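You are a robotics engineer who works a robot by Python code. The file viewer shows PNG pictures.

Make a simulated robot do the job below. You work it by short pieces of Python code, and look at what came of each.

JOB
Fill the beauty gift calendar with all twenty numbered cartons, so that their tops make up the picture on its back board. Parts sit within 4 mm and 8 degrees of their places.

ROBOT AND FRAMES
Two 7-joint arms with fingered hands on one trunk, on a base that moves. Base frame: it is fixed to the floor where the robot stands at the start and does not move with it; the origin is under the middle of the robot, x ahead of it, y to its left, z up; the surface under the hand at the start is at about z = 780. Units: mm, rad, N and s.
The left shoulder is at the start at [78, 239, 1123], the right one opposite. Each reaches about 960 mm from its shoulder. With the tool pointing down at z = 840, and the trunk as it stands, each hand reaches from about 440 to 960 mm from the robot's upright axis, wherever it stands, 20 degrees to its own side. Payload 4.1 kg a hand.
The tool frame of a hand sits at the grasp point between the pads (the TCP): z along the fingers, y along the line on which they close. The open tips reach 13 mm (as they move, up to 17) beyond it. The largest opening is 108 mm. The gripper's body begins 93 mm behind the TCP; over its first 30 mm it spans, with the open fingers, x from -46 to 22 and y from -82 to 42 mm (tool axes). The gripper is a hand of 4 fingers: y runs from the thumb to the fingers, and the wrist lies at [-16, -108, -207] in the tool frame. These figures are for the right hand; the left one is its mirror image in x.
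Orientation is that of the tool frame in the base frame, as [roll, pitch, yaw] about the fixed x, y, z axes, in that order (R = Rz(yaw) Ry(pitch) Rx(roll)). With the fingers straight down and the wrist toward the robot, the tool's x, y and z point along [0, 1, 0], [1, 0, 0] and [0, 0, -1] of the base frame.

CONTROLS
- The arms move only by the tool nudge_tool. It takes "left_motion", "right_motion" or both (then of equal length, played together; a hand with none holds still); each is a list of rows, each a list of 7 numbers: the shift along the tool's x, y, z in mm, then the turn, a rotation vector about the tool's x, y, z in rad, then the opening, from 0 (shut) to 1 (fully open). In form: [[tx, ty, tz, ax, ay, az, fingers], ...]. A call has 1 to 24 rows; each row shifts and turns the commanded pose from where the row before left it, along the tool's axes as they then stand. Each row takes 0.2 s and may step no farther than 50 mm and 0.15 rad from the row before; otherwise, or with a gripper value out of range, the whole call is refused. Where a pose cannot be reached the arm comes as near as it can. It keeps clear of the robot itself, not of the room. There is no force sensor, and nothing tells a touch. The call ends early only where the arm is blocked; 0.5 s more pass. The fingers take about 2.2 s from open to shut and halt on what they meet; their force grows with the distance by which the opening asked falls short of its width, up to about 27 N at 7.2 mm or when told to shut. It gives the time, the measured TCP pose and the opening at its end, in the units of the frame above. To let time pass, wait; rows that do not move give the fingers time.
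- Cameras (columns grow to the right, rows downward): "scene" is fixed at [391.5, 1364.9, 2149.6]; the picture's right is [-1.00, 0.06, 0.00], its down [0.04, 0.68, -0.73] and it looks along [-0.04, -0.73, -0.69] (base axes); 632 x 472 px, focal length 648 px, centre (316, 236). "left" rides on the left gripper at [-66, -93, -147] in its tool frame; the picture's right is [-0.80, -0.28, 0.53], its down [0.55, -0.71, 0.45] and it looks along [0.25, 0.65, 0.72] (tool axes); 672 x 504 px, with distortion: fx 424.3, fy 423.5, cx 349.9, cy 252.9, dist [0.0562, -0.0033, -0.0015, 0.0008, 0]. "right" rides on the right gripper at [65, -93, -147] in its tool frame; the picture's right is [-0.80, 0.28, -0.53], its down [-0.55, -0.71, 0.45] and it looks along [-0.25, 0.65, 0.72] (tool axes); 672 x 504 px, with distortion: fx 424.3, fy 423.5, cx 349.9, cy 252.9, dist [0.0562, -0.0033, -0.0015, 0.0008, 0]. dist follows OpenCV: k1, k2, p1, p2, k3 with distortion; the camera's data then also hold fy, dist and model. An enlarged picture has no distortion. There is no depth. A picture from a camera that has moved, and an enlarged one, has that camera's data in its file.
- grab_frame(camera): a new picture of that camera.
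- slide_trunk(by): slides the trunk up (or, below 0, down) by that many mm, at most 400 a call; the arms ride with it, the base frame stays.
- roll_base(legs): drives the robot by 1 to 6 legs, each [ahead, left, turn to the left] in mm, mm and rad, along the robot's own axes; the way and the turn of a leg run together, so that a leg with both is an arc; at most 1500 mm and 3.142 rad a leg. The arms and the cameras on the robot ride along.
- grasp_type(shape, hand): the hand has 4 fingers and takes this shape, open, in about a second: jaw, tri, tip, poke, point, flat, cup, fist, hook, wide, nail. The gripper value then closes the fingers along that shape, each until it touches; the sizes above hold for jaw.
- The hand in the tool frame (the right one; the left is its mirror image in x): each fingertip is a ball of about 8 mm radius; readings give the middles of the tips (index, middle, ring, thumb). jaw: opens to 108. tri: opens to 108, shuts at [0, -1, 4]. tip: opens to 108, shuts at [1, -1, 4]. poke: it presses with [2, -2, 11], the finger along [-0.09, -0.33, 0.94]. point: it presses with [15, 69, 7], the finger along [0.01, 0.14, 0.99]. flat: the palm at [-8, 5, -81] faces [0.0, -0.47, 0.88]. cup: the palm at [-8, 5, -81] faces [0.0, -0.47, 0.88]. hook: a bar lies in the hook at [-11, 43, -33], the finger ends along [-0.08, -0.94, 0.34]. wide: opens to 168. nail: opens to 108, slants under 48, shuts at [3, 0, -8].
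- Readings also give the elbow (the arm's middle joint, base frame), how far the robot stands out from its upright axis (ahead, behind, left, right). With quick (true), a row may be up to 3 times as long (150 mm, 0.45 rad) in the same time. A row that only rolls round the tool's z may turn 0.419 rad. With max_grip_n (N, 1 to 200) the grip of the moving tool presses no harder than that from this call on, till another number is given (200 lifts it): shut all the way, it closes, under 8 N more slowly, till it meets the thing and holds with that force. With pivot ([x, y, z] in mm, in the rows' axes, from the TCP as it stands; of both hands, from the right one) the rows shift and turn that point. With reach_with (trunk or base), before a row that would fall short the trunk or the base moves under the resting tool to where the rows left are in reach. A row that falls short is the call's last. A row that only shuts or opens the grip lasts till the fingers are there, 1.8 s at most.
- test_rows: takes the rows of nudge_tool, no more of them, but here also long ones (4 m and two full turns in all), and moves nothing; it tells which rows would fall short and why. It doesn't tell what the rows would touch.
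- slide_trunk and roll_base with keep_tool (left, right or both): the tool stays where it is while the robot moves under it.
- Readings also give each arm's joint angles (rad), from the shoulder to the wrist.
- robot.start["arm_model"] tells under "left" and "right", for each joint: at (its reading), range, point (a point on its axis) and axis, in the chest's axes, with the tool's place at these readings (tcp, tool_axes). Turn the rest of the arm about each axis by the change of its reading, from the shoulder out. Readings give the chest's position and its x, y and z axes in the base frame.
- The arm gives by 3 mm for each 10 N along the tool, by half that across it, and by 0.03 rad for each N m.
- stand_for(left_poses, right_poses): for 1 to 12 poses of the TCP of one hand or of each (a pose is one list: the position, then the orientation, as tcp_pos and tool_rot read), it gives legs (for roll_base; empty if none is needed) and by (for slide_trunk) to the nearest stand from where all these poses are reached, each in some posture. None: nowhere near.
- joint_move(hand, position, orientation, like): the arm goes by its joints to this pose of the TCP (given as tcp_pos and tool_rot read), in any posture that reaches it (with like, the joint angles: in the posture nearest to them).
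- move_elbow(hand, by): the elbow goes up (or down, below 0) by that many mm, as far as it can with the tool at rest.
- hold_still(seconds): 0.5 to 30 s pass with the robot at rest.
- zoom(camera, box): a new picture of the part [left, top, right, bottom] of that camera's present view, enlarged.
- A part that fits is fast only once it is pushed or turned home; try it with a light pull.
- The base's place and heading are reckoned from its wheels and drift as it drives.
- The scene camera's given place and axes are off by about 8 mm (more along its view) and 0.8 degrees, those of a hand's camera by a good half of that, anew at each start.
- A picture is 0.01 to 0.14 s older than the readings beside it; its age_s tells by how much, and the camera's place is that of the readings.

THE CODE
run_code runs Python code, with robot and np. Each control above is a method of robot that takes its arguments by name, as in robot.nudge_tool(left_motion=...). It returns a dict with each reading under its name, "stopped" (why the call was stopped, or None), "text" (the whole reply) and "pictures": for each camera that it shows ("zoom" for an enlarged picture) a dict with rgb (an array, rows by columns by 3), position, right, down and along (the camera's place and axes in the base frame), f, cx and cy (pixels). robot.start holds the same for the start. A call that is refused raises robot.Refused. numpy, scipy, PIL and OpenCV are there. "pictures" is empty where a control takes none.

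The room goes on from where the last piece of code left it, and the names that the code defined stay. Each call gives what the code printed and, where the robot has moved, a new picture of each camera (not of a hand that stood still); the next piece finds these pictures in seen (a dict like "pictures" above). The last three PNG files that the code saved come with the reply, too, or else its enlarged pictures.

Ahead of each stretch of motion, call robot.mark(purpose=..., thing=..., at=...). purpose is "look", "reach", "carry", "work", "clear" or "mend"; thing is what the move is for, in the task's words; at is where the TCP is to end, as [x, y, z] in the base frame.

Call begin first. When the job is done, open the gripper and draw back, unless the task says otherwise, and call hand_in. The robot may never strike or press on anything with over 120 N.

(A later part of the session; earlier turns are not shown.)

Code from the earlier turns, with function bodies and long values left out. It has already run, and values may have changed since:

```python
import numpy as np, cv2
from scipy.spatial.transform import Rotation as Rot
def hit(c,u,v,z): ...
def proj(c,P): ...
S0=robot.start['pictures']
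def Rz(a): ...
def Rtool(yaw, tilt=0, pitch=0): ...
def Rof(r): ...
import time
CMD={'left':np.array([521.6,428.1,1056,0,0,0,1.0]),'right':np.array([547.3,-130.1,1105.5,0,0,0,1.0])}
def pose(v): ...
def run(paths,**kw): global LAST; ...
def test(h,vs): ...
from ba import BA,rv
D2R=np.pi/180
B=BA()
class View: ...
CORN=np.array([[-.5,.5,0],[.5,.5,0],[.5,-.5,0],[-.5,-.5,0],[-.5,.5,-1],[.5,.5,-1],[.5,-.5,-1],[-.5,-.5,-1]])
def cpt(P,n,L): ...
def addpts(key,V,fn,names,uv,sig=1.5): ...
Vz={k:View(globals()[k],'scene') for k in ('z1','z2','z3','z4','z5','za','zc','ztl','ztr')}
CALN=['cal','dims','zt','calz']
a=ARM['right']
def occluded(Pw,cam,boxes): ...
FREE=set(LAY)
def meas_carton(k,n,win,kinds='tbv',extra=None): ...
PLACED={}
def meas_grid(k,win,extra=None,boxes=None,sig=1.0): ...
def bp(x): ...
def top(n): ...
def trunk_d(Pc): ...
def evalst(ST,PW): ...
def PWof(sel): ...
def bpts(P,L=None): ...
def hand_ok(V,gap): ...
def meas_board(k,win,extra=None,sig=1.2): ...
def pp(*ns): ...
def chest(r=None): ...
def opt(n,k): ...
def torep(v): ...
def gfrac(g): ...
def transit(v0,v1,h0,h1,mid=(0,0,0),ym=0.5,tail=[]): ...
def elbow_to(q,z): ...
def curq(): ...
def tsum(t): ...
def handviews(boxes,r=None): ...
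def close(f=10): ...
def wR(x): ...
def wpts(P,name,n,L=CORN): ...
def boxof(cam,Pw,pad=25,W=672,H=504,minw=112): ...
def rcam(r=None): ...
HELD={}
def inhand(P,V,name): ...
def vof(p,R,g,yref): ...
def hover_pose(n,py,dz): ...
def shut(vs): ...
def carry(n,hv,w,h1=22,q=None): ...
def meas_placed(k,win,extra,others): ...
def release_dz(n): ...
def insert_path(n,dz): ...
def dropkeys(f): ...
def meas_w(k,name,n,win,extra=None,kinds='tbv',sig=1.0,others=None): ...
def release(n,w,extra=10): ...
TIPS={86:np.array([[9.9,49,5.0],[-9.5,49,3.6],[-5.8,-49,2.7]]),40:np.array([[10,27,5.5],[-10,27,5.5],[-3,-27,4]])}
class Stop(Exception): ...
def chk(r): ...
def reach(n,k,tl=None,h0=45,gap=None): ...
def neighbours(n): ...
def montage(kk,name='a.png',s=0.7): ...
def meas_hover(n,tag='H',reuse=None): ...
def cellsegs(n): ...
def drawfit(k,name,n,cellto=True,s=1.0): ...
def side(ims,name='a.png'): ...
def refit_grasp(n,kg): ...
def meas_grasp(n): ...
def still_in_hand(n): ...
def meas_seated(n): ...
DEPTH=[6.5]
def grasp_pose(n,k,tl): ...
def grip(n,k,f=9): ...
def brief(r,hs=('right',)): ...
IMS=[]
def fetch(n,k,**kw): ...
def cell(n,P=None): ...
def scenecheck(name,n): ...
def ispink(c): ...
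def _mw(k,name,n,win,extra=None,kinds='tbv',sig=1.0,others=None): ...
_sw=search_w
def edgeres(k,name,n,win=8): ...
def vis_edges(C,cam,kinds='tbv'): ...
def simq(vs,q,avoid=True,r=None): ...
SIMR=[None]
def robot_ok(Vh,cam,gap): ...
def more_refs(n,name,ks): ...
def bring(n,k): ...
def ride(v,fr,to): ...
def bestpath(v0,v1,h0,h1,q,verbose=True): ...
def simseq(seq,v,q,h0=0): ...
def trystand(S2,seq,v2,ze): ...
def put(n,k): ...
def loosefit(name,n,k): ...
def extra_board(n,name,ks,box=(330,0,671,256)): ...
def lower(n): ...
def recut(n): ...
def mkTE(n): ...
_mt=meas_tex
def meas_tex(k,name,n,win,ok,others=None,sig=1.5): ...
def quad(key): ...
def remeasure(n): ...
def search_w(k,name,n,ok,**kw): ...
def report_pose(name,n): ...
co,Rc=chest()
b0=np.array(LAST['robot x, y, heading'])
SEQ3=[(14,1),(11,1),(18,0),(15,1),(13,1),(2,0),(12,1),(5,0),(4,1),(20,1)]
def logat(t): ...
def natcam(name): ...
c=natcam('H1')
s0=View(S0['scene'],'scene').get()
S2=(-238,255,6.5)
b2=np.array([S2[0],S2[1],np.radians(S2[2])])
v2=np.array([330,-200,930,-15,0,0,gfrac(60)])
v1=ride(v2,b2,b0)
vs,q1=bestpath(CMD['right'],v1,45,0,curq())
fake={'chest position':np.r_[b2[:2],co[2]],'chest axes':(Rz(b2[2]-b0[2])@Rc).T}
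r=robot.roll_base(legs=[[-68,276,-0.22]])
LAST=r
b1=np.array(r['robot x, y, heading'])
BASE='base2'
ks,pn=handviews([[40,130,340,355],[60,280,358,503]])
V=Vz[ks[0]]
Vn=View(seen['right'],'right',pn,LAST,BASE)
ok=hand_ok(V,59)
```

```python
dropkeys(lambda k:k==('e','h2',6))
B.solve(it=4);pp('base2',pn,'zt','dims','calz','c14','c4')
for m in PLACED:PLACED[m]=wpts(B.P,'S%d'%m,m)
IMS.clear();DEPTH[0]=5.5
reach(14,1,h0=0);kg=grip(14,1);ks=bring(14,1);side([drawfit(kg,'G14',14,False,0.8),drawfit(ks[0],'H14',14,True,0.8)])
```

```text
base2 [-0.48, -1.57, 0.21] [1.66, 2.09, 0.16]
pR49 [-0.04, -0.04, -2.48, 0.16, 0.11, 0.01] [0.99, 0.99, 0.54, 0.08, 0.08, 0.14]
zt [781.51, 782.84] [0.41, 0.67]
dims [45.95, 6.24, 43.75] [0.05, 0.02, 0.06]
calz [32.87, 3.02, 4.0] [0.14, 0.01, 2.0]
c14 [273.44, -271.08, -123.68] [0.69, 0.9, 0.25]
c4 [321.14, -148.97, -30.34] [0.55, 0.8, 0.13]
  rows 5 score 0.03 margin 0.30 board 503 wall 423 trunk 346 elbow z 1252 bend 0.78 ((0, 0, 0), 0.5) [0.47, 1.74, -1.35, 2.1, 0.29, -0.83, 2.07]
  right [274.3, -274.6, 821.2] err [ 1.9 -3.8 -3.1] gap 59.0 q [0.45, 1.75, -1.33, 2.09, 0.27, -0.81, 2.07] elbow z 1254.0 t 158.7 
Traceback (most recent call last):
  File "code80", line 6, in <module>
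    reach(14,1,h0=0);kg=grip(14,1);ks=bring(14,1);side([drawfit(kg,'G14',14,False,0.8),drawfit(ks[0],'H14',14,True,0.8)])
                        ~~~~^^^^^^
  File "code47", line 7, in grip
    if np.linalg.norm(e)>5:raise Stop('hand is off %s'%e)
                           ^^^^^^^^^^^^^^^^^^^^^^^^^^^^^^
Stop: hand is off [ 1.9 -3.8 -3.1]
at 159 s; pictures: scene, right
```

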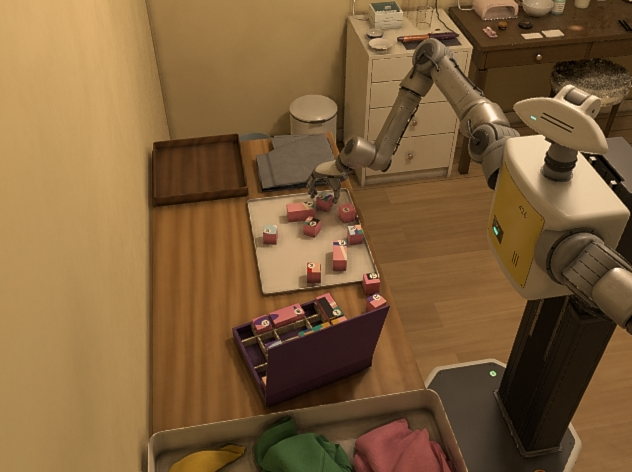

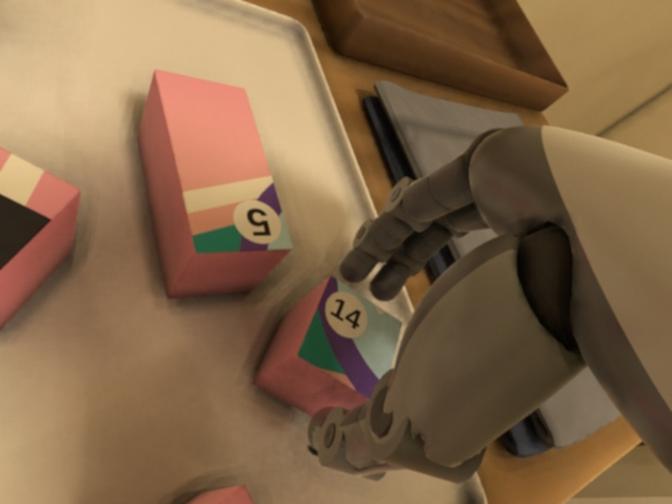

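```python
def precheck(n,k):
    ks,pn=handviews([boxof(rcam(),cpt(B.P,n,CORN),40),[0,40,400,340]]);V=Vz[ks[0]];ok=hand_ok(V,LAST['right_finger_gap'])
    B.add('tmpw',np.r_[top(n),0,0,B.P['c%d'%n][2]],[4,4,4,0.5,0.5,2]);FREE.discard(n)
    search_w(ks[0],'tmpw',n,ok,sd=(2.5,2.5,2,0.5,0.5,1.5))
    for win in (4,3):meas_w(ks[0],'tmpw',n,win,ok,sig=1.5);B.solve(free=['tmpw'],it=3)
    t,_=inhand(B.P,V,'tmpw');dropkeys(lambda k:'tmpw' in k);del B.P['tmpw'];print('  top centre in tool',t);return t
def grip(n,k,f=9):
    v=CMD['right'].copy();e=np.array(LAST['right_tcp_pos'])-v[:3];o=opt(n,k);w=o['w']
    t=precheck(n,k);p,R=pose(v);Rg=R;T=TIPS[round(w)]@R.T;c=R@t
    dz=(c[2]-DEPTH[0])-T[:,2].max();xh=Rtool(v[3])[:,0];dx=xh@(c-(T[:2].mean(0)*0.7+T[2]*0.3));dy=t[1]+0.8
    if abs(dx)>8 or abs(dy)>7 or abs(dz)>7:raise Stop('carton is off %s'%[dx,dy,dz])
    v1=v.copy();v1[6]=0;vs=[v]
    if abs(dz)>1.8 or abs(dx)>3.5 or abs(dy)>3.5:
        v1[:3]+=xh*dx*0.8+R[:,1]*dy*0.8+[0,0,dz*0.8];vm=v1.copy();vm[6]=gfrac(w+10);vs.append(vm);print('  trim',np.round([dx,dy,dz],1))
    r=run({'right':np.array(vs+[v1])},max_grip_n=f);chk(r)
    if abs(r['right_finger_gap']-w+2)>5.5:raise Stop('gap')
    return meas_grasp(n)
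kg=grip(14,1);ks=bring(14,1);side([drawfit(kg,'G14',14,False,0.8),drawfit(ks[0],'H14',14,True,0.8)])
```

```text
[tmpw edges 0.94 print match 0.96]
  top centre in tool [ 2.3 -2.2 -9.1]
  trim [ 3.  -1.4  6.8]
  right [274.9, -274.1, 827.3] err [ 2.  -5.9 -2.4] gap 37.0 q [0.45, 1.76, -1.33, 2.11, 0.29, -0.82, 2.06] elbow z 1257.4 t 160.2 
    [G14 edges 0.90 print match 0.94]
grasp 14 search 0.90 top centre in tool [ 1.  -3.6 -0.1] moved [0.3 0.1 1.9] tilt [-1.7 -1.2] pts 100 med 0.33 tips below top [3.9 5.  1.5]
  rows 22 score 0.02 margin 0.18 board 70 wall 257 trunk 280 elbow z 1165 bend 0.69 ((0, 0, 0), 0.5) [1.33, 0.59, -1.32, 1.42, 1.93, -1.02, -0.87]
every row is in reach
  right [399.1, 320.8, 879.4] err [ 1.  -2.5 -2.2] gap 33.6 q [1.31, 0.61, -1.3, 1.45, 1.9, -1.02, -0.86] elbow z 1163.9 t 165.9 
tips [[8.3, 22.7, 5.4], [-8.9, 23.4, 3.4], [-27.1, -4.3, -70.9], [-2.4, -28.6, 3.2]]
    [H14 edges 1.05 print match 0.97]
hover 14 search 1.05 g:128/0.18 g:203/0.19 b:152/0.06 t:25/0.13 t:21/0.67 t:81/0.12 t:50/0.19 t:40/0.17 t:13/0.57 t:81/0.11 t:7/1.05 t:40/0.20 w:129/0.29 t:48/0.23 pose corr [1.3, 3.42, -0.95, 0.03, -0.06, -0.04] slip [0.3, 1.7, -0.0, 2.4, -1.0, 0.1]
  H14 top off [2.3, 1.7, 45.2] bottom off [3.0, -0.2] over dividers 20.6 yaw off -0.2
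  with scene ['w:8/0.70', 't:7/1.29'] pose corr [1.32, 3.42, -0.98, 0.04, -0.05, -0.04]
  H14 top off [2.3, 1.8, 45.0] bottom off [3.0, -0.1] over dividers 20.4 yaw off -0.2
at 166 s; pictures: scene, right, a.png
```

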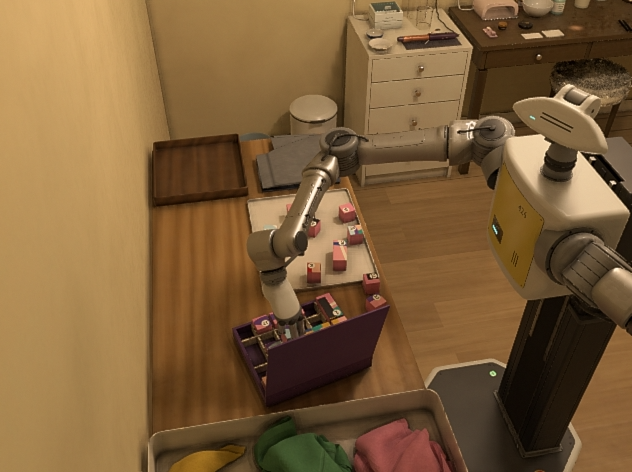

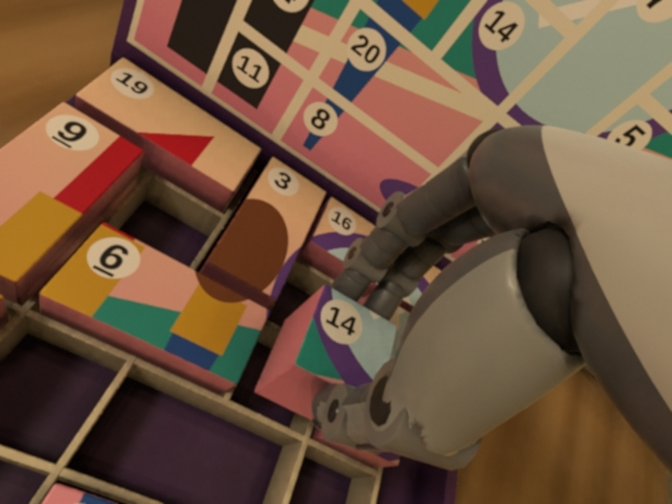

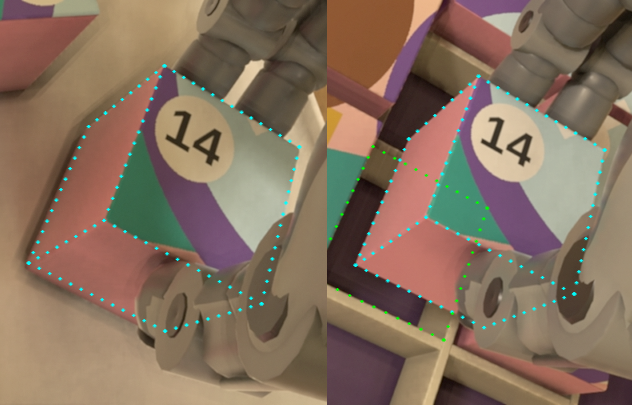

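```python
B.solve(it=3);pp('base2','zt');report_pose('H14',14)
for m in PLACED:PLACED[m]=wpts(B.P,'S%d'%m,m)
def precheck(n,k):
    ks,pn=handviews([boxof(rcam(),cpt(B.P,n,CORN),40)]);V=Vz[ks[0]];ok=hand_ok(V,LAST['right_finger_gap'])
    B.add('tmpw',np.r_[top(n),0,0,B.P['c%d'%n][2]],[4,4,0.02,0.02,0.02,2]);FREE.discard(n)
    _sw(ks[0],'tmpw',n,ok,sd=(2.5,2.5,0.3,0.2,0.2,1.5),N=1600)
    for win in (5,4):meas_w(ks[0],'tmpw',n,win,ok,sig=2.5);B.solve(free=['tmpw'],it=3)
    t,_=inhand(B.P,V,'tmpw');dropkeys(lambda k:'tmpw' in k);del B.P['tmpw'];print('  top centre in tool',t);return t
def grip(n,k,f=9):
    v=CMD['right'].copy();o=opt(n,k);w=o['w']
    t=precheck(n,k);p,R=pose(v);T=TIPS[round(w)]@R.T;c=R@t
    dz=(c[2]-DEPTH[0])-T[:,2].max();xh=Rtool(v[3])[:,0];dx=xh@(c-(T[:2].mean(0)*0.7+T[2]*0.3));dy=t[1]+0.8
    if abs(dx)>8 or abs(dy)>7 or abs(dz)>7:raise Stop('carton is off %s'%[dx,dy,dz])
    v1=v.copy();v1[6]=0;vs=[v]
    if dz<-1.2 or dz>3.5 or abs(dx)>4 or abs(dy)>4:
        v1[:3]+=xh*dx*0.8+R[:,1]*dy*0.8+[0,0,dz if dz<0 else dz*0.5];vm=v1.copy();vm[6]=gfrac(w+10);vs.append(vm);print('  trim',np.round([dx,dy,dz],1))
    r=run({'right':np.array(vs+[v1])},max_grip_n=f);chk(r)
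    if abs(r['right_finger_gap']-w+2)>5.5:raise Stop('gap')
    return meas_grasp(n)
put(14,1)
# readings at this stand lie about 2 mm low and 3 mm right of my tracked aim: take that into the aim
CMD['right'][:3]+=[1.0,-2.5,-1.5]
fetch(11,1)
```

```text
base2 [0.56, -0.85, 0.23] [0.6, 1.1, 0.1]
zt [781.56, 783.2] [0.41, 0.58]
  H14 top off [2.4, 1.9, 45.0] bottom off [3.0, -0.1] over dividers 20.5 yaw off -0.2
  right [396.9, 318.0, 863.6] err [ 0.4 -2.7 -1.6] gap 33.9 q [1.26, 0.6, -1.27, 1.41, 1.93, -1.03, -0.92] elbow z 1143.4 t 167.0 
  again: pose corr [0.82, 1.94, -0.84, -0.03, 0.13, -0.04] slip [0.2, 1.2, -0.4, 0.3, -0.4, -0.3] med 0.30
  J14 top off [-0.4, 0.9, 29.7] bottom off [-0.1, 0.9] over dividers 5.1 yaw off 0.6
release 0.6 over the seat
  right [398.2, 316.4, 834.9] err [ 1.  -3.6 -1.2] gap 33.0 q [1.24, 0.58, -1.3, 1.37, 1.94, -1.0, -0.95] elbow z 1133.6 t 168.5 
  edge shift in the hand, mm [0.86, 0.2, -1.18, -0.06]
  right [398.5, 316.2, 835.3] err [ 1.3 -3.8 -0.8] gap 47.3 q [1.25, 0.58, -1.3, 1.38, 1.93, -1.0, -0.95] elbow z 1133.6 t 170.0 
tips [[9.3, 31.2, 3.0], [-9.8, 30.8, 4.2], [-27.1, -8.1, -61.3], [-2.5, -31.9, 3.5]]
    [S14 edges 1.21 print match 0.97]
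seated 14 search 1.21 free fit: pts 72 med 0.21 tilt [0.9 0.5] z off -0.8
  held to the floor: med 0.19
  S14 top off [0.4, -5.9, 0.0] bottom off [0.4, -5.8] over dividers -24.6 yaw off -0.1
  rows 14 score 0.04 margin 0.30 board 65 wall 251 trunk 200 elbow z 1130 bend 1.01 ((0, 0, 0), 0.5) [1.08, 0.97, -1.37, 2.17, 1.88, -1.5, -1.78]
  right [167.1, 100.9, 824.1] err [0.6 0.5 1.1] gap 58.7 q [1.09, 0.97, -1.37, 2.17, 1.88, -1.5, -1.77] elbow z 1140.7 t 173.9 
    [tmpw edges 0.99 print match 0.95]
  top centre in tool [ 2.1  0.9 -1.2]
  right [167.3, 100.9, 824.1] err [0.8 0.5 1.1] gap 37.4 q [1.09, 0.97, -1.37, 2.17, 1.88, -1.5, -1.77] elbow z 1140.7 t 175.4 
    [G11 edges 0.93 print match 0.96]
grasp 11 search 0.93 top centre in tool [ 1.9  0.4 -0.7] moved [ 0.6 -2.1  1.4] tilt [ 0.1 -0.8] pts 144 med 0.38 tips below top [5.2 4.5 4.5]
  rows 13 score 0.04 margin 0.29 board 166 wall 323 trunk 205 elbow z 1139 bend 0.95 ((0, 0, 0), 0.5) [1.2, 0.95, -1.29, 1.79, 1.95, -0.95, -0.91]
every row is in reach
  right [345.9, 199.8, 881.8] err [-0.8  0.1  0.6] gap 34.7 q [1.19, 0.96, -1.28, 1.82, 1.94, -0.95, -0.9] elbow z 1169.9 t 179.3 
tips [[10.2, 24.0, 3.9], [-8.6, 24.6, 3.6], [-27.7, -3.9, -71.1], [-1.9, -27.0, 2.9]]
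    [H11 edges 1.12 print match 0.98]
hover 11 search 1.12 g:23/0.13 g:19/0.17 b:94/0.17 t:51/0.11 t:35/0.26 t:47/0.19 t:58/0.25 t:8/0.50 t:36/0.22 t:46/0.17 t:12/0.56 w:148/0.36 t:43/0.16 pose corr [-0.45, 2.09, 0.23, -0.07, -0.04, -0.18] slip [2.2, -0.5, 0.3, -0.5, 0.4, -0.3]
  H11 top off [-2.5, 2.1, 48.9] bottom off [-2.5, 2.5] over dividers 24.3 yaw off 0.3
  with scene ['w:42/0.64'] pose corr [-0.35, 2.01, 0.39, -0.04, -0.18, -0.12]
  H11 top off [-2.5, 1.9, 49.1] bottom off [-2.3, 2.2] over dividers 24.5 yaw off 0.2
at 179 s; pictures: scene, right, a.png
```

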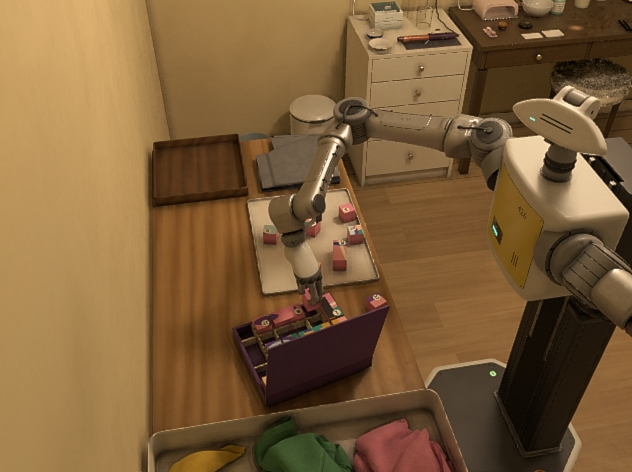

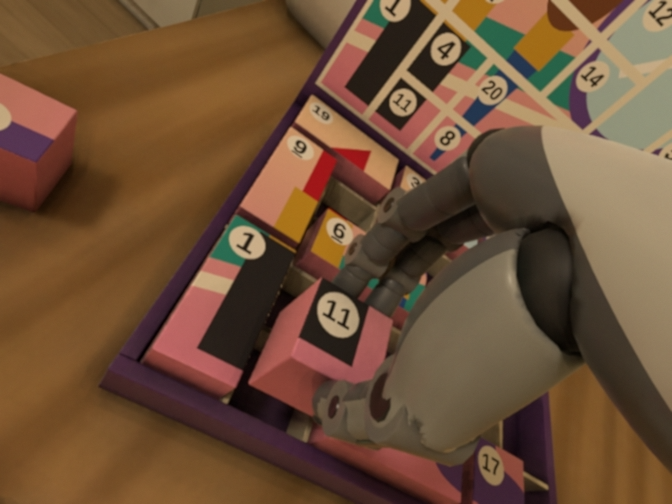

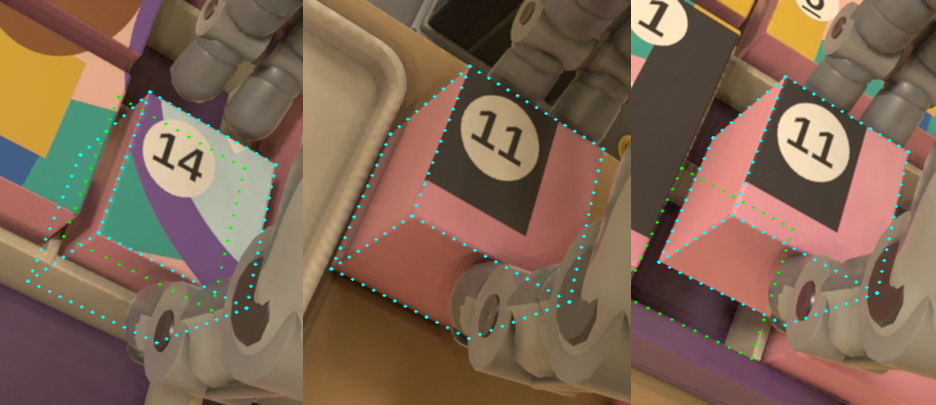

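```python
def fit_pose(ks,pn,gap,held,starts,skip=()):
    V=Vz[ks[0]];best=None;sv={m:PLACED.pop(m) for m in skip if m in PLACED}
    def meas(win):
        ok=hand_ok(V,gap);C=held()
        for k in ks[1:3]+ks[4:5]:
            meas_grid(k,win,ok,[C],sig=1.2 if win<8 else 2.5)
            for m in PLACED:
                if win>4:
                    B.F.pop(('w',k,'S%d'%m),None);_mt(k,'S%d'%m,m,win,ok,[C],sig=2)
                else:meas_w(k,'S%d'%m,m,win,ok,kinds='t',others=[C],sig=1.5)
        for k in [ks[3]]+ks[5:]:meas_board(k,win,lambda Pw:ok(Pw)&~occluded(Pw,V.get()['position'],[C]+list(PLACED.values())),sig=2)
    def inl():return sum((np.abs(B.F[k][0](B.P))<0.5).sum() for k in B.F if k[1] in ks[1:])
    for s in starts:
        B.P[pn][:]=np.r_[s[:3],0,0,0]
        if best is not None and np.linalg.norm(B.P[pn][:3]-best[1][:3])<1.2:continue
        for win in (8,5,3):meas(win);B.solve(free=[pn],it=3,keys=[k for k in B.F if k[1] in ks[1:]])
        sc=inl()
        if best is None or sc>best[0]:best=(sc,B.P[pn].copy())
    B.P[pn][:]=best[1];meas(3);B.solve(free=[pn],it=2,keys=[k for k in B.F if k[1] in ks[1:]]);PLACED.update(sv);return best[0]
def meas_seated(n,reuse=None,start=None,gap=None):
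    name='S%d'%n;gap=gap or LAST['right_finger_gap'];PLACED.pop(n,None);dropkeys(lambda k:name in k)
    B.add(name,np.r_[cell(n),0,0,B.P['cal'][2]],[3,3,4,3,3,3])
    ks,pn=reuse or handviews([boxof(rcam(),wpts(B.P,name,n),45),[0,90,420,405],[40,188,460,503],[100,0,560,345],[380,300,650,503],[330,0,671,256]]);V=Vz[ks[0]]
    s0=B.P[HELD['HV'].pose].copy() if start is None else np.array(start,float)
    inl=fit_pose(ks,pn,gap,lambda:wpts(B.P,name,n),[s0,np.zeros(3),s0[:3]+[2,0,0],s0[:3]+[0,2,0],s0[:3]-[2,0,0],s0[:3]-[0,2,0]][:2 if reuse is None else 6]);ok=hand_ok(V,gap)
    sc=search_w(ks[0],name,n,ok,sd=(1.2,1.2,1.2,1,1,1.5),kinds='tv',N=2400)
    for win in (4,3):
        meas_w(ks[0],name,n,win,ok,kinds='tv',sig=1.2);B.solve(free=[name,pn],it=3)
    print('seated',n,'inliers',inl,'pose corr',B.P[pn][:3],'free fit: tilt',B.P[name][3:5],'z off %.1f'%(B.P[name][2]-cell(n)[2]))
    free=B.P[name].copy()
    B.F[('seat',name)]=(lambda P:np.r_[(P[name][2]-cell(n,P)[2])/0.2,P[name][3:5]/0.15],[name]+CALN);quad(('seat',name))
    B.P[name][2:5]=[cell(n)[2],0,0];B.solve(free=[name,pn],it=4);report_pose(name,n)
    PLACED[n]=wpts(B.P,name,n);return ks,free
k0=[k[1] for k in B.F if k[0]=='w' and k[2]=='S14' and k[1].endswith('_0')][0];pre=k0[:-1];ks14=[pre+str(i) for i in range(5)];print(B.P[Vz[k0].pose])
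dropkeys(lambda k:k[1] in ks14)
t=time.time();meas_seated(14,reuse=(ks14,Vz[k0].pose),start=[0.8,2,-0.8],gap=47);print(time.time()-t)
side([drawfit(k0,'S14',14,True,1),drawfit(HELD['sck'],'H11',11,True,1.5)[100:]])
```

```text
[ 1.7 -1.2  0.2  0.6  0.   0.1]
    [S14 edges 1.25 print match 0.97]
seated 14 inliers 830 pose corr [-0.   3.3  0.1] free fit: tilt [0.1 0.5] z off -0.6
  S14 top off [0.5, -1.1, -0.2] bottom off [0.4, -1.1] over dividers -24.8 yaw off -0.1
12.69355845451355
at 179 s; pictures: a.png
```

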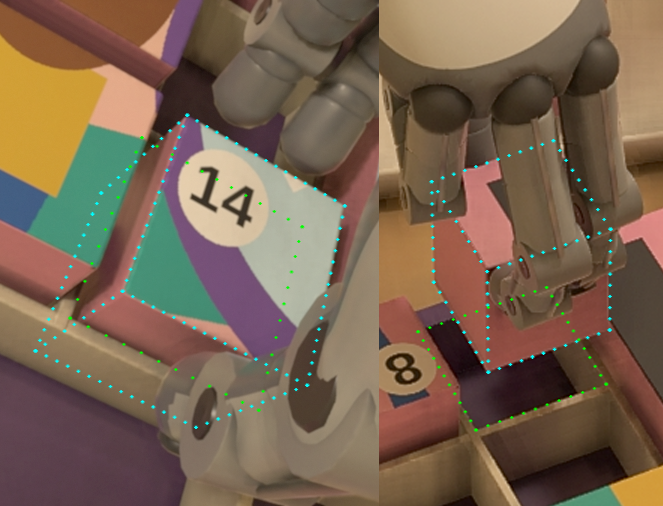

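```python
BOXES=[[0,90,420,405],[40,188,460,503],[100,0,560,345],[380,300,650,503],[330,0,671,256]]
def setw(name,V,t0,R0_,keep=False):
    p,R=V.tool();Rw=R@R0_;yaw=np.degrees(np.arctan2(Rw[1,0],Rw[0,0]));x=np.r_[p+R@t0,(Rot.from_matrix(Rw@rv([0,0,-yaw*D2R])).as_rotvec()/D2R)[:2],yaw]
    B.add(name,x,[8]*6)
def mklink(name,V,Vg,gn,SG):
    SG=np.array(SG)
    def link(P):
        ta,Ra=inhand(P,Vg,gn);tb,Rb=inhand(P,V,name)
        return np.r_[tb-ta,cv2.Rodrigues(Rb@Ra.T)[0].ravel()/D2R]/SG
    B.F[('link',name)]=(link,[name,gn,V.pose,Vg.pose]);return lambda:(link(B.P)*SG).round(1).tolist()
def meas_hover(n,tag='H'):
    name='%s%d'%(tag,n);t0,R0_=inhand(B.P,HELD['V'],HELD['name']);cam=rcam();gap=LAST['right_finger_gap'];dropkeys(lambda k:name in k)
    setw(name,View(cam,'right','ptmp',LAST,BASE),t0,R0_)
    ks,pn=handviews([boxof(cam,wpts(B.P,name,n),45)]+BOXES);V=Vz[ks[0]];sl=mklink(name,V,HELD['V'],HELD['name'],[1.2,2,1.2,2.5,2.5,2.5])
    search_w(ks[0],name,n,hand_ok(V,gap));t1,R1=inhand(B.P,V,name)
    def held():
        setw(name,V,t1,R1);return wpts(B.P,name,n)
    inl=fit_pose(ks,pn,gap,held,[np.zeros(3),np.array([0,2,0.]),np.array([0,-2,0.]),np.array([2,0,0.]),np.array([-2,0,0.])]);held();ok=hand_ok(V,gap)
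    for win in (5,3.5,3):meas_w(ks[0],name,n,win,ok,sig=1.2);B.solve(free=[name,pn],it=3)
    print('hover',n,'inliers',inl,'med %.2f'%np.median(np.abs(B.F[('w',ks[0],name)][0](B.P))),'pose corr',B.P[pn].round(1).tolist(),'slip',sl())
    HELD.update(HV=V,hname=name,hks=ks);report_pose(name,n);return ks
def remeasure(n):
    name='J%d'%n;Vh,hn=HELD['HV'],HELD['hname'];t0,R0_=inhand(B.P,Vh,hn);cam=rcam();gap=LAST['right_finger_gap'];dropkeys(lambda k:name in k)
    setw(name,View(cam,'right','ptmp',LAST,BASE),t0,R0_)
    ks,pn=handviews([boxof(cam,wpts(B.P,name,n),45)]+BOXES);V=Vz[ks[0]]
    def held():
        setw(name,V,t0,R0_);return wpts(B.P,name,n)
    inl=fit_pose(ks,pn,gap,held,[B.P[Vh.pose].copy(),np.zeros(3)]);held();ok=hand_ok(V,gap)
    sl=mklink(name,V,Vh,hn,[0.5,1.0,0.25,0.25,0.25,0.3]);quad(('link',name))
    for win in (11,5):_mt(ks[0],name,n,win,ok);B.solve(free=[name],it=3,c=5)
    for win in (4,3):meas_w(ks[0],name,n,win,ok,sig=1.5);B.solve(free=[name,pn],it=3,c=3)
    print('  again: inliers',inl,'pose corr',B.P[pn][:3],'slip',sl(),'med %.2f'%np.median(np.abs(B.F[('w',ks[0],name)][0](B.P))))
    HELD.update(HV=V,hname=name,hks=ks);report_pose(name,n);return ks
def gsolve():
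    B.solve(it=2)
    for m in PLACED:PLACED[m]=wpts(B.P,'S%d'%m,m)
gsolve();pp('base2','zt');report_pose('H11',11)
put(11,1);fetch(18,0)
```

```text
base2 [0.82, -0.04, 0.26] [0.43, 0.9, 0.08]
zt [781.62, 783.53] [0.4, 0.57]
  H11 top off [-2.5, 1.8, 49.0] bottom off [-2.4, 2.2] over dividers 24.4 yaw off 0.2
  right [348.9, 198.5, 861.3] err [-0.8 -0.4  0.6] gap 34.7 q [1.17, 0.94, -1.29, 1.79, 1.92, -0.94, -0.91] elbow z 1160.5 t 180.4 
  again: inliers 833 pose corr [0.6 0.6 0.7] slip [0.7, 0.8, 0.1, 0.2, -0.1, -0.2] med 0.25
  J11 top off [0.3, 0.1, 28.9] bottom off [0.2, 0.1] over dividers 4.3 yaw off -0.2
release 0.6 over the seat
  right [347.3, 196.8, 833.9] err [-2.2 -1.9  1.4] gap 34.9 q [1.13, 0.91, -1.3, 1.76, 1.89, -0.92, -0.94] elbow z 1145.5 t 181.9 
  edge shift in the hand, mm [1.01, -1.02, -0.44]
  right [347.3, 196.9, 834.3] err [-2.2 -1.8  1.8] gap 46.8 q [1.13, 0.91, -1.3, 1.76, 1.89, -0.92, -0.94] elbow z 1145.5 t 183.4 
tips [[9.9, 31.0, 4.2], [-10.1, 31.3, 3.8], [-26.9, -7.6, -60.7], [-2.9, -32.5, 3.3]]
    [S11 edges 1.12 print match 0.98]
seated 11 inliers 586 pose corr [-1.2  0.5  1.7] free fit: tilt [-0.  -0.3] z off -0.3
  S11 top off [0.9, -1.1, -0.1] bottom off [0.9, -1.2] over dividers -24.7 yaw off 0.2
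  rows 14 score 0.03 margin 0.36 board 155 wall 320 trunk 296 elbow z 1142 bend 0.93 ((0, 0, 0), 0.5) [0.92, 1.37, -1.31, 2.1, 1.84, -1.59, -2.26]
  right [186.2, -106.1, 827.7] err [-3.4 -0.5  2.8] gap 59.0 q [0.91, 1.38, -1.31, 2.12, 1.84, -1.59, -2.25] elbow z 1189.4 t 186.8 
    [tmpw edges 0.87 print match 0.96]
  top centre in tool [-3.1 -2.   0.5]
  trim [-2.4 -1.2 -2.8]
  right [187.3, -104.6, 822.3] err [-3.  -1.   0.1] gap 37.0 q [0.91, 1.37, -1.31, 2.12, 1.83, -1.58, -2.25] elbow z 1186.3 t 188.7 
    [G18 edges 0.90 print match 0.96]
grasp 18 search 0.90 top centre in tool [-0.6 -0.5 -5.6] moved [-1.6  0.8  0.8] tilt [-0.5 -0.5] pts 122 med 0.25 tips below top [8.7 9.2 7.3]
  rows 25 score 0.02 margin 0.34 board 23 wall 218 trunk 291 elbow z 1110 bend 0.70 ((0, 0, 0), 0.5) [1.25, 0.4, -1.38, 1.47, 0.68, -1.15, 1.27]
every row is in reach
  right [465.2, 392.9, 876.7] err [-1.4 -0.5  0.5] gap 33.6 q [1.22, 0.41, -1.35, 1.5, 0.65, -1.17, 1.27] elbow z 1103.0 t 194.9 
tips [[9.6, 24.9, 3.4], [-10.4, 25.0, 4.9], [-27.6, -5.1, -71.3], [-1.9, -25.5, 3.1]]
    [H18 edges 0.92 print match 0.87]
hover 18 inliers 414 med 0.23 pose corr [1.6, 0.9, 0.8, 0.0, 0.0, -0.1] slip [2.3, -2.8, 1.8, -0.1, 0.9, 0.1]
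  H18 top off [-2.3, 2.7, 47.7] bottom off [-2.3, 3.5] over dividers 23.2 yaw off -0.2
  with scene ['w:22/1.11'] pose corr [1.52, 0.83, 0.9, 0.11, -0.05, -0.14]
  H18 top off [-2.6, 2.7, 48.1] bottom off [-2.4, 3.6] over dividers 23.5 yaw off -0.3
at 195 s; pictures: scene, right, a.png
```

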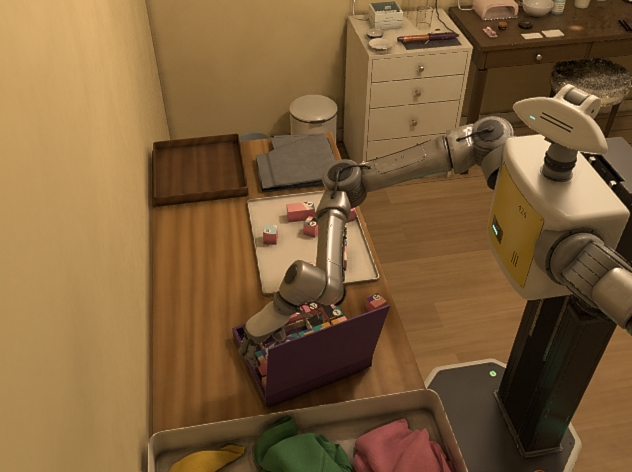

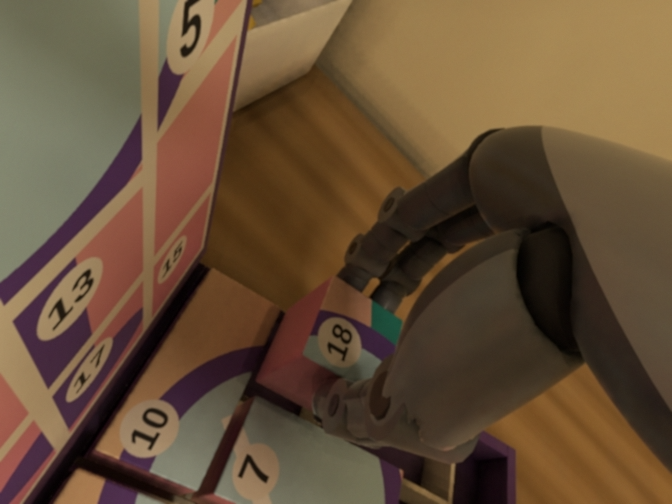

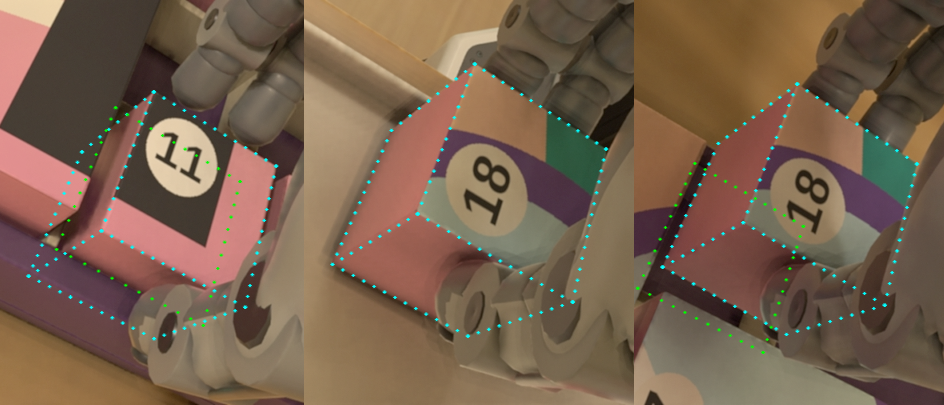

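```python
put(18,0)
simseq([(15,1),(13,1)],CMD['right'],curq(),45)
fetch(15,1)
```

```text
right [468.9, 392.3, 855.4] err [-1.1  0.6 -1.3] gap 33.6 q [1.21, 0.39, -1.37, 1.45, 0.63, -1.15, 1.26] elbow z 1093.6 t 196.0 
  again: inliers 377 pose corr [-0.6  0.8  0.8] slip [-0.8, -0.1, 0.0, 0.1, -0.2, 0.3] med 0.24
  J18 top off [-1.5, 0.8, 26.7] bottom off [-1.3, 0.5] over dividers 2.1 yaw off -0.5
release 15.6 over the seat
  right [470.2, 391.4, 845.8] err [-1.5 -0.1  0.2] gap 33.4 q [1.19, 0.38, -1.37, 1.43, 0.63, -1.12, 1.24] elbow z 1091.1 t 197.1 
  edge shift in the hand, mm [0.96, -0.71, 0.2]
  right [470.0, 391.5, 845.6] err [-1.7 -0.   0. ] gap 47.6 q [1.19, 0.38, -1.37, 1.43, 0.63, -1.12, 1.24] elbow z 1091.1 t 198.8 
tips [[10.4, 30.9, 4.6], [-10.2, 31.9, 3.6], [-27.3, -7.6, -60.4], [-2.9, -32.3, 3.2]]
    [S18 edges 1.22 print match 0.92]
seated 18 inliers 367 pose corr [-0.1  1.4  0.9] free fit: tilt [-0.2  0.6] z off 0.4
  S18 top off [0.3, 0.0, -0.0] bottom off [0.2, 0.0] over dividers -24.6 yaw off 0.0
15/1: m0.15 b0.34 z1128 r37 | 13/1: m0.29 b1.06 z1134 r35
  rows 19 score 0.01 margin 0.17 board 19 wall 211 trunk 282 elbow z 1089 bend 0.37 ((90, 0, 0), 0.5) [0.34, 1.85, -1.41, 2.14, -0.47, -0.41, 1.85]
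  right [202.6, -210.2, 824.5] err [-0.9 -1.6  0.8] gap 58.1 q [0.38, 1.87, -1.46, 2.15, -0.5, -0.4, 1.89] elbow z 1288.9 t 203.7 
    [tmpw edges 0.71 print match 0.93]
  top centre in tool [-1.4  4.3 -2.5]
  trim [ 0.6  5.1 -0.8]
  right [204.4, -207.0, 824.4] err [-2.7 -0.2  1.5] gap 36.7 q [0.39, 1.87, -1.46, 2.15, -0.48, -0.41, 1.86] elbow z 1287.0 t 205.6 
    [G15 edges 0.74 print match 0.91]
grasp 15 search 0.74 top centre in tool [-4.4 -1.5 -2.1] moved [ 0.3 -1.1  2.3] tilt [ 0.1 -0.4] pts 126 med 0.44 tips below top [9.  5.  5.6]
  rows 18 score 0.00 margin 0.16 board 163 wall 195 trunk 293 elbow z 1142 bend 0.30 ((0, 0, 0), 0.7) [1.26, 0.58, -1.16, 1.12, 1.9, -1.06, -1.25]
every row is in reach
  right [511.5, 265.8, 878.4] err [-0.2  1.4 -0.4] gap 34.5 q [1.24, 0.6, -1.14, 1.16, 1.88, -1.05, -1.23] elbow z 1139.0 t 209.7 
tips [[9.8, 23.3, 4.4], [-9.8, 23.8, 3.9], [-27.1, -3.5, -71.2], [-2.0, -27.0, 3.3]]
    [H15 edges 1.08 print match 0.94]
hover 15 inliers 1079 med 0.47 pose corr [-1.2, -0.3, -0.9, 0.0, -0.0, -0.1] slip [0.7, 1.2, -1.9, 0.8, -0.4, -1.2]
  H15 top off [-2.0, 2.7, 48.7] bottom off [-1.6, 2.2] over dividers 24.1 yaw off 1.0
  with scene ['w:52/0.46'] pose corr [-1.24, -0.4, -0.68, 0.01, -0.03, -0.06]
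  H15 top off [-2.2, 2.4, 49.3] bottom off [-1.7, 1.9] over dividers 24.7 yaw off 0.7
at 210 s; pictures: scene, right, a.png
```

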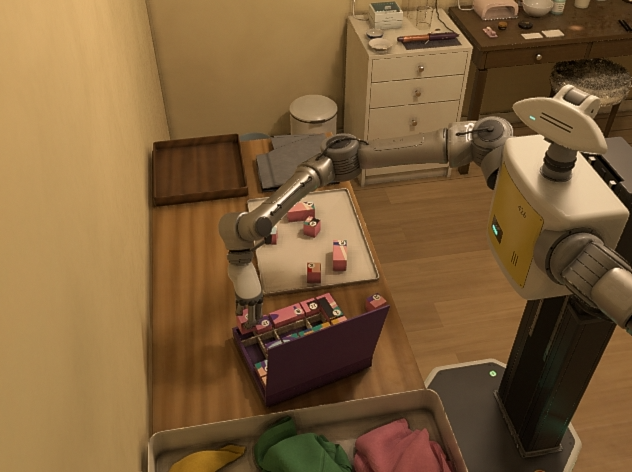

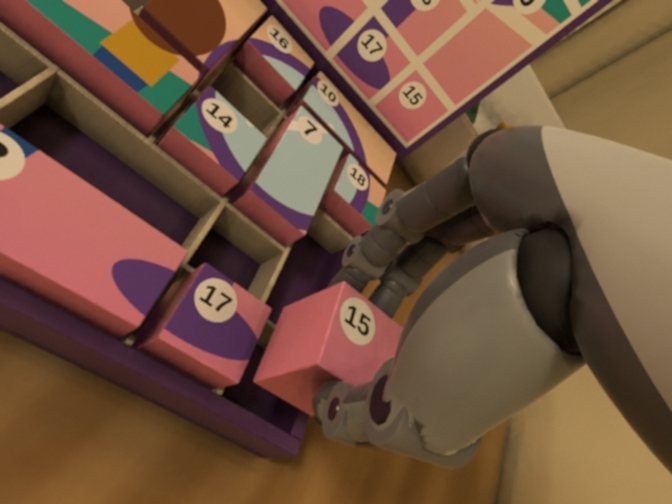

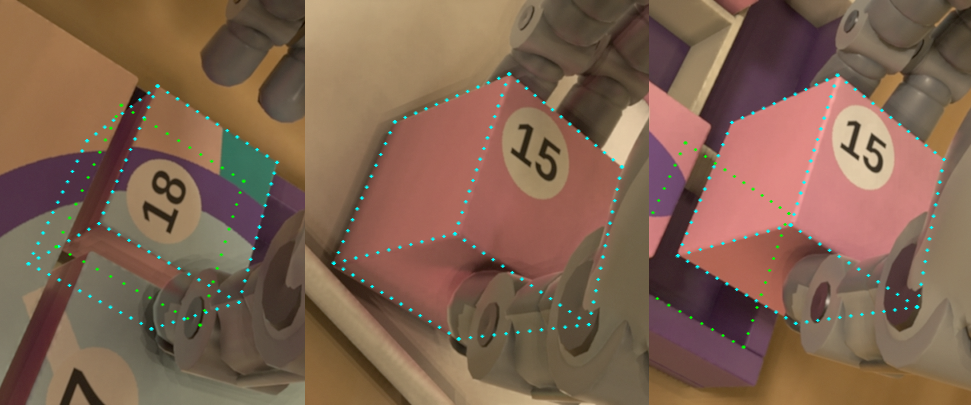

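```python
put(15,1);gsolve()
fetch(13,1)
```

```text
right [514.3, 262.1, 858.1] err [-0.2 -0.9 -0.1] gap 34.9 q [1.22, 0.58, -1.13, 1.11, 1.88, -1.05, -1.26] elbow z 1128.9 t 210.8 
  again: inliers 885 pose corr [0.1 0.4 1.8] slip [1.5, 1.1, 0.8, 0.0, -0.3, 0.0] med 0.29
  J15 top off [-0.6, -0.7, 30.3] bottom off [-0.3, -0.8] over dividers 5.7 yaw off -0.1
release 0.6 over the seat
  right [513.3, 261.5, 828.4] err [-1.6 -2.3 -0.1] gap 34.4 q [1.19, 0.53, -1.12, 1.03, 1.87, -1.05, -1.32] elbow z 1110.9 t 213.1 
  edge shift in the hand, mm [0.4, -1.13, 1.24, -0.1]
  right [513.2, 261.8, 828.3] err [-1.7 -2.  -0.2] gap 47.5 q [1.19, 0.53, -1.12, 1.03, 1.87, -1.05, -1.32] elbow z 1110.9 t 214.6 
tips [[8.7, 30.8, 3.8], [-9.3, 30.8, 4.4], [-26.6, -7.7, -61.1], [-3.5, -32.3, 3.1]]
    [S15 edges 1.27 print match 0.94]
seated 15 inliers 658 pose corr [-0.7 -0.6  0.4] free fit: tilt [0.8 1. ] z off -1.0
  S15 top off [-0.4, 0.1, -0.0] bottom off [-0.5, 0.2] over dividers -24.6 yaw off -0.2
  rows 17 score 0.04 margin 0.25 board 107 wall 189 trunk 203 elbow z 1103 bend 1.06 ((0, 0, 0), 0.5) [1.13, 0.67, -1.37, 2.08, 1.81, -1.73, -1.91]
  right [161.5, 183.4, 822.0] err [-2.2  1.  -1.1] gap 58.5 q [1.14, 0.67, -1.39, 2.09, 1.81, -1.71, -1.9] elbow z 1108.3 t 218.5 
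    [tmpw edges 0.97 print match 0.88]
  top centre in tool [ 2.2 -1.3 -3.4]
  right [161.8, 183.7, 822.2] err [-1.9  1.3 -0.9] gap 36.1 q [1.15, 0.67, -1.39, 2.09, 1.81, -1.7, -1.9] elbow z 1106.9 t 220.0 
    [G13 edges 1.03 print match 0.87]
grasp 13 search 1.03 top centre in tool [ 2.4  0.1 -2.4] moved [-0.4 -1.2  0.1] tilt [ 0.  -0.5] pts 148 med 0.33 tips below top [7.  7.2 6. ]
  rows 16 score 0.05 margin 0.26 board 107 wall 199 trunk 205 elbow z 1109 bend 1.19 ((0, 0, 0), 0.5) [1.29, 0.54, -1.18, 1.12, 1.98, -1.19, -1.15]
every row is in reach
  right [458.7, 291.8, 880.9] err [0.2 0.7 1.5] gap 35.8 q [1.29, 0.56, -1.19, 1.16, 1.98, -1.18, -1.12] elbow z 1148.7 t 223.7 
tips [[8.9, 25.6, 4.0], [-9.4, 24.5, 4.0], [-27.2, -4.0, -71.6], [-2.1, -26.4, 2.6]]
    [H13 edges 1.11 print match 0.98]
hover 13 inliers 1587 med 0.44 pose corr [-0.9, -0.2, -0.5, 0.0, 0.0, 0.0] slip [1.3, -0.2, 0.1, 0.2, 0.1, 0.5]
  H13 top off [-1.7, 0.5, 49.2] bottom off [-1.8, 0.4] over dividers 24.6 yaw off -0.6
  with scene ['w:38/0.45'] pose corr [-0.87, -0.23, -0.41, 0.03, 0.01, 0.02]
  H13 top off [-1.8, 0.3, 49.6] bottom off [-1.8, 0.2] over dividers 25.0 yaw off -0.7
at 224 s; pictures: scene, right, a.png
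```

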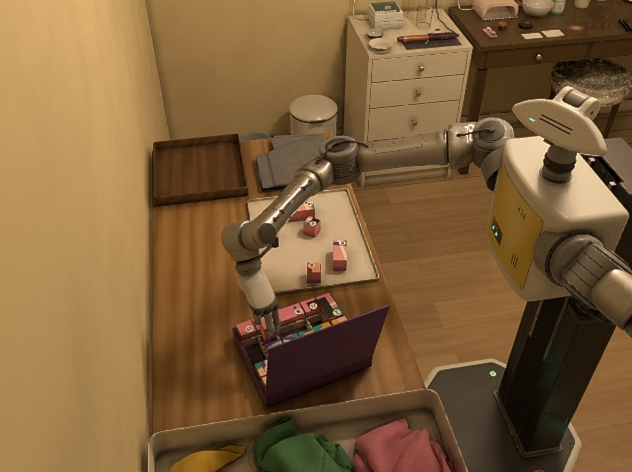

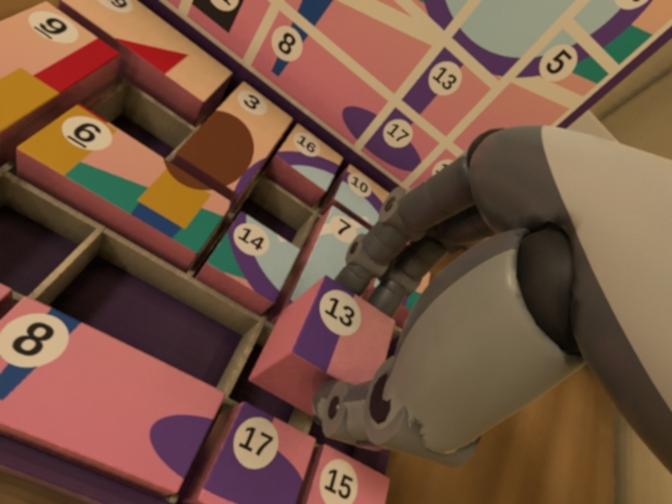

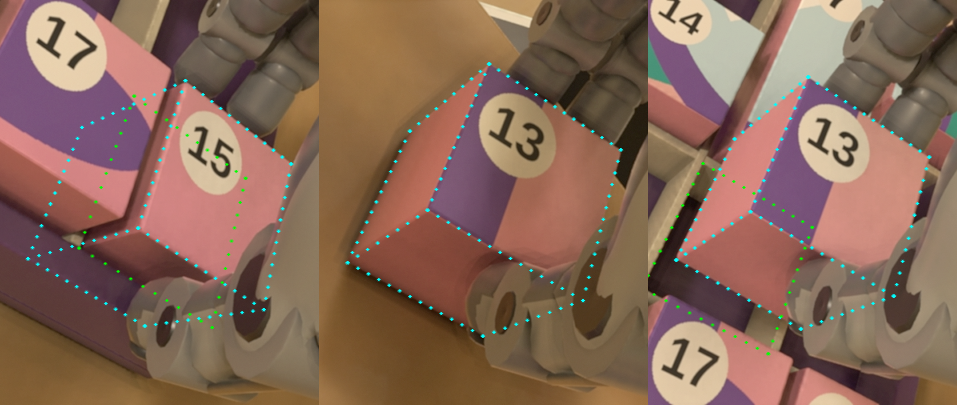

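```python
put(13,1);DEPTH[0]=5.0
fetch(2,0)
```

```text
right [458.6, 292.2, 859.4] err [-1.7  0.7  0.9] gap 36.3 q [1.26, 0.53, -1.18, 1.12, 1.97, -1.18, -1.17] elbow z 1133.5 t 224.8 
  again: inliers 1378 pose corr [-0.5 -0.1 -0.1] slip [0.2, 0.6, -0.4, 0.4, 0.1, -0.1] med 0.36
  J13 top off [-1.6, 1.2, 28.8] bottom off [-1.5, 1.1] over dividers 4.2 yaw off 0.2
release 15.1 over the seat
  right [461.9, 290.2, 847.3] err [-0.4 -0.7  2.6] gap 36.2 q [1.25, 0.51, -1.17, 1.07, 1.96, -1.18, -1.2] elbow z 1125.3 t 226.0 
  edge shift in the hand, mm [0.7, 0.26, -0.6, -0.22]
  right [462.0, 290.3, 847.3] err [-0.3 -0.6  2.6] gap 46.5 q [1.25, 0.51, -1.17, 1.07, 1.96, -1.18, -1.2] elbow z 1125.3 t 227.2 
tips [[10.5, 30.6, 3.2], [-8.8, 30.7, 4.0], [-27.2, -4.0, -71.6], [-2.9, -32.0, 3.5]]
    [S13 edges 1.29 print match 0.99]
seated 13 inliers 1269 pose corr [-0.4  0.6 -0.6] free fit: tilt [0.8 0.1] z off -0.7
  S13 top off [1.4, -1.6, 0.0] bottom off [1.4, -1.5] over dividers -24.6 yaw off 0.1
  rows 12 score 0.05 margin 0.25 board 114 wall 194 trunk 304 elbow z 1126 bend 1.19 ((0, 0, 0), 0.5) [1.08, 0.91, -1.22, 1.6, 1.93, -1.71, -2.07]
  right [324.8, 48.7, 830.4] err [-0.4  0.7  4.6] gap 58.9 q [1.08, 0.92, -1.22, 1.62, 1.94, -1.7, -2.06] elbow z 1136.4 t 230.1 
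    [tmpw edges 0.90 print match 0.88]
  top centre in tool [-0.7  0.9  2.8]
  trim [ 0.   1.7 -4.6]
  right [324.6, 48.4, 824.7] err [0.8 0.3 3.6] gap 35.8 q [1.08, 0.92, -1.22, 1.62, 1.93, -1.7, -2.06] elbow z 1131.1 t 231.8 
    [G2 edges 0.89 print match 0.81]
grasp 2 search 0.89 top centre in tool [-1.5  1.3 -4.7] moved [-1.7  1.2  0.1] tilt [-0.4 -0.2] pts 130 med 0.28 tips below top [7.4 6.5 6.3]
  rows 23 score 0.03 margin 0.25 board 38 wall 292 trunk 197 elbow z 1042 bend 0.78 ((0, 0, 0), 0.5) [0.99, 0.56, -1.32, 2.14, 0.43, -1.56, 1.45]
every row is in reach
  right [292.8, 324.1, 878.8] err [-0.1 -3.   1.6] gap 34.6 q [0.98, 0.56, -1.3, 2.16, 0.43, -1.57, 1.44] elbow z 1037.3 t 236.9 
tips [[10.6, 24.0, 4.0], [-8.6, 24.6, 4.1], [-26.6, -4.7, -71.0], [-1.9, -26.4, 3.2]]
    [H2 edges 0.82 print match 0.75]
hover 2 inliers 978 med 0.24 pose corr [-1.2, 0.4, -0.5, -0.0, -0.0, -0.0] slip [2.0, -1.9, 0.8, 0.1, 0.9, -0.3]
  H2 top off [-4.1, 0.2, 48.6] bottom off [-4.1, 0.9] over dividers 24.1 yaw off 0.2
  with scene [] pose corr [-1.22, 0.44, -0.49, -0.02, -0.03, -0.0]
  H2 top off [-4.1, 0.2, 48.6] bottom off [-4.1, 0.9] over dividers 24.1 yaw off 0.2
at 237 s; pictures: scene, right, a.png
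```

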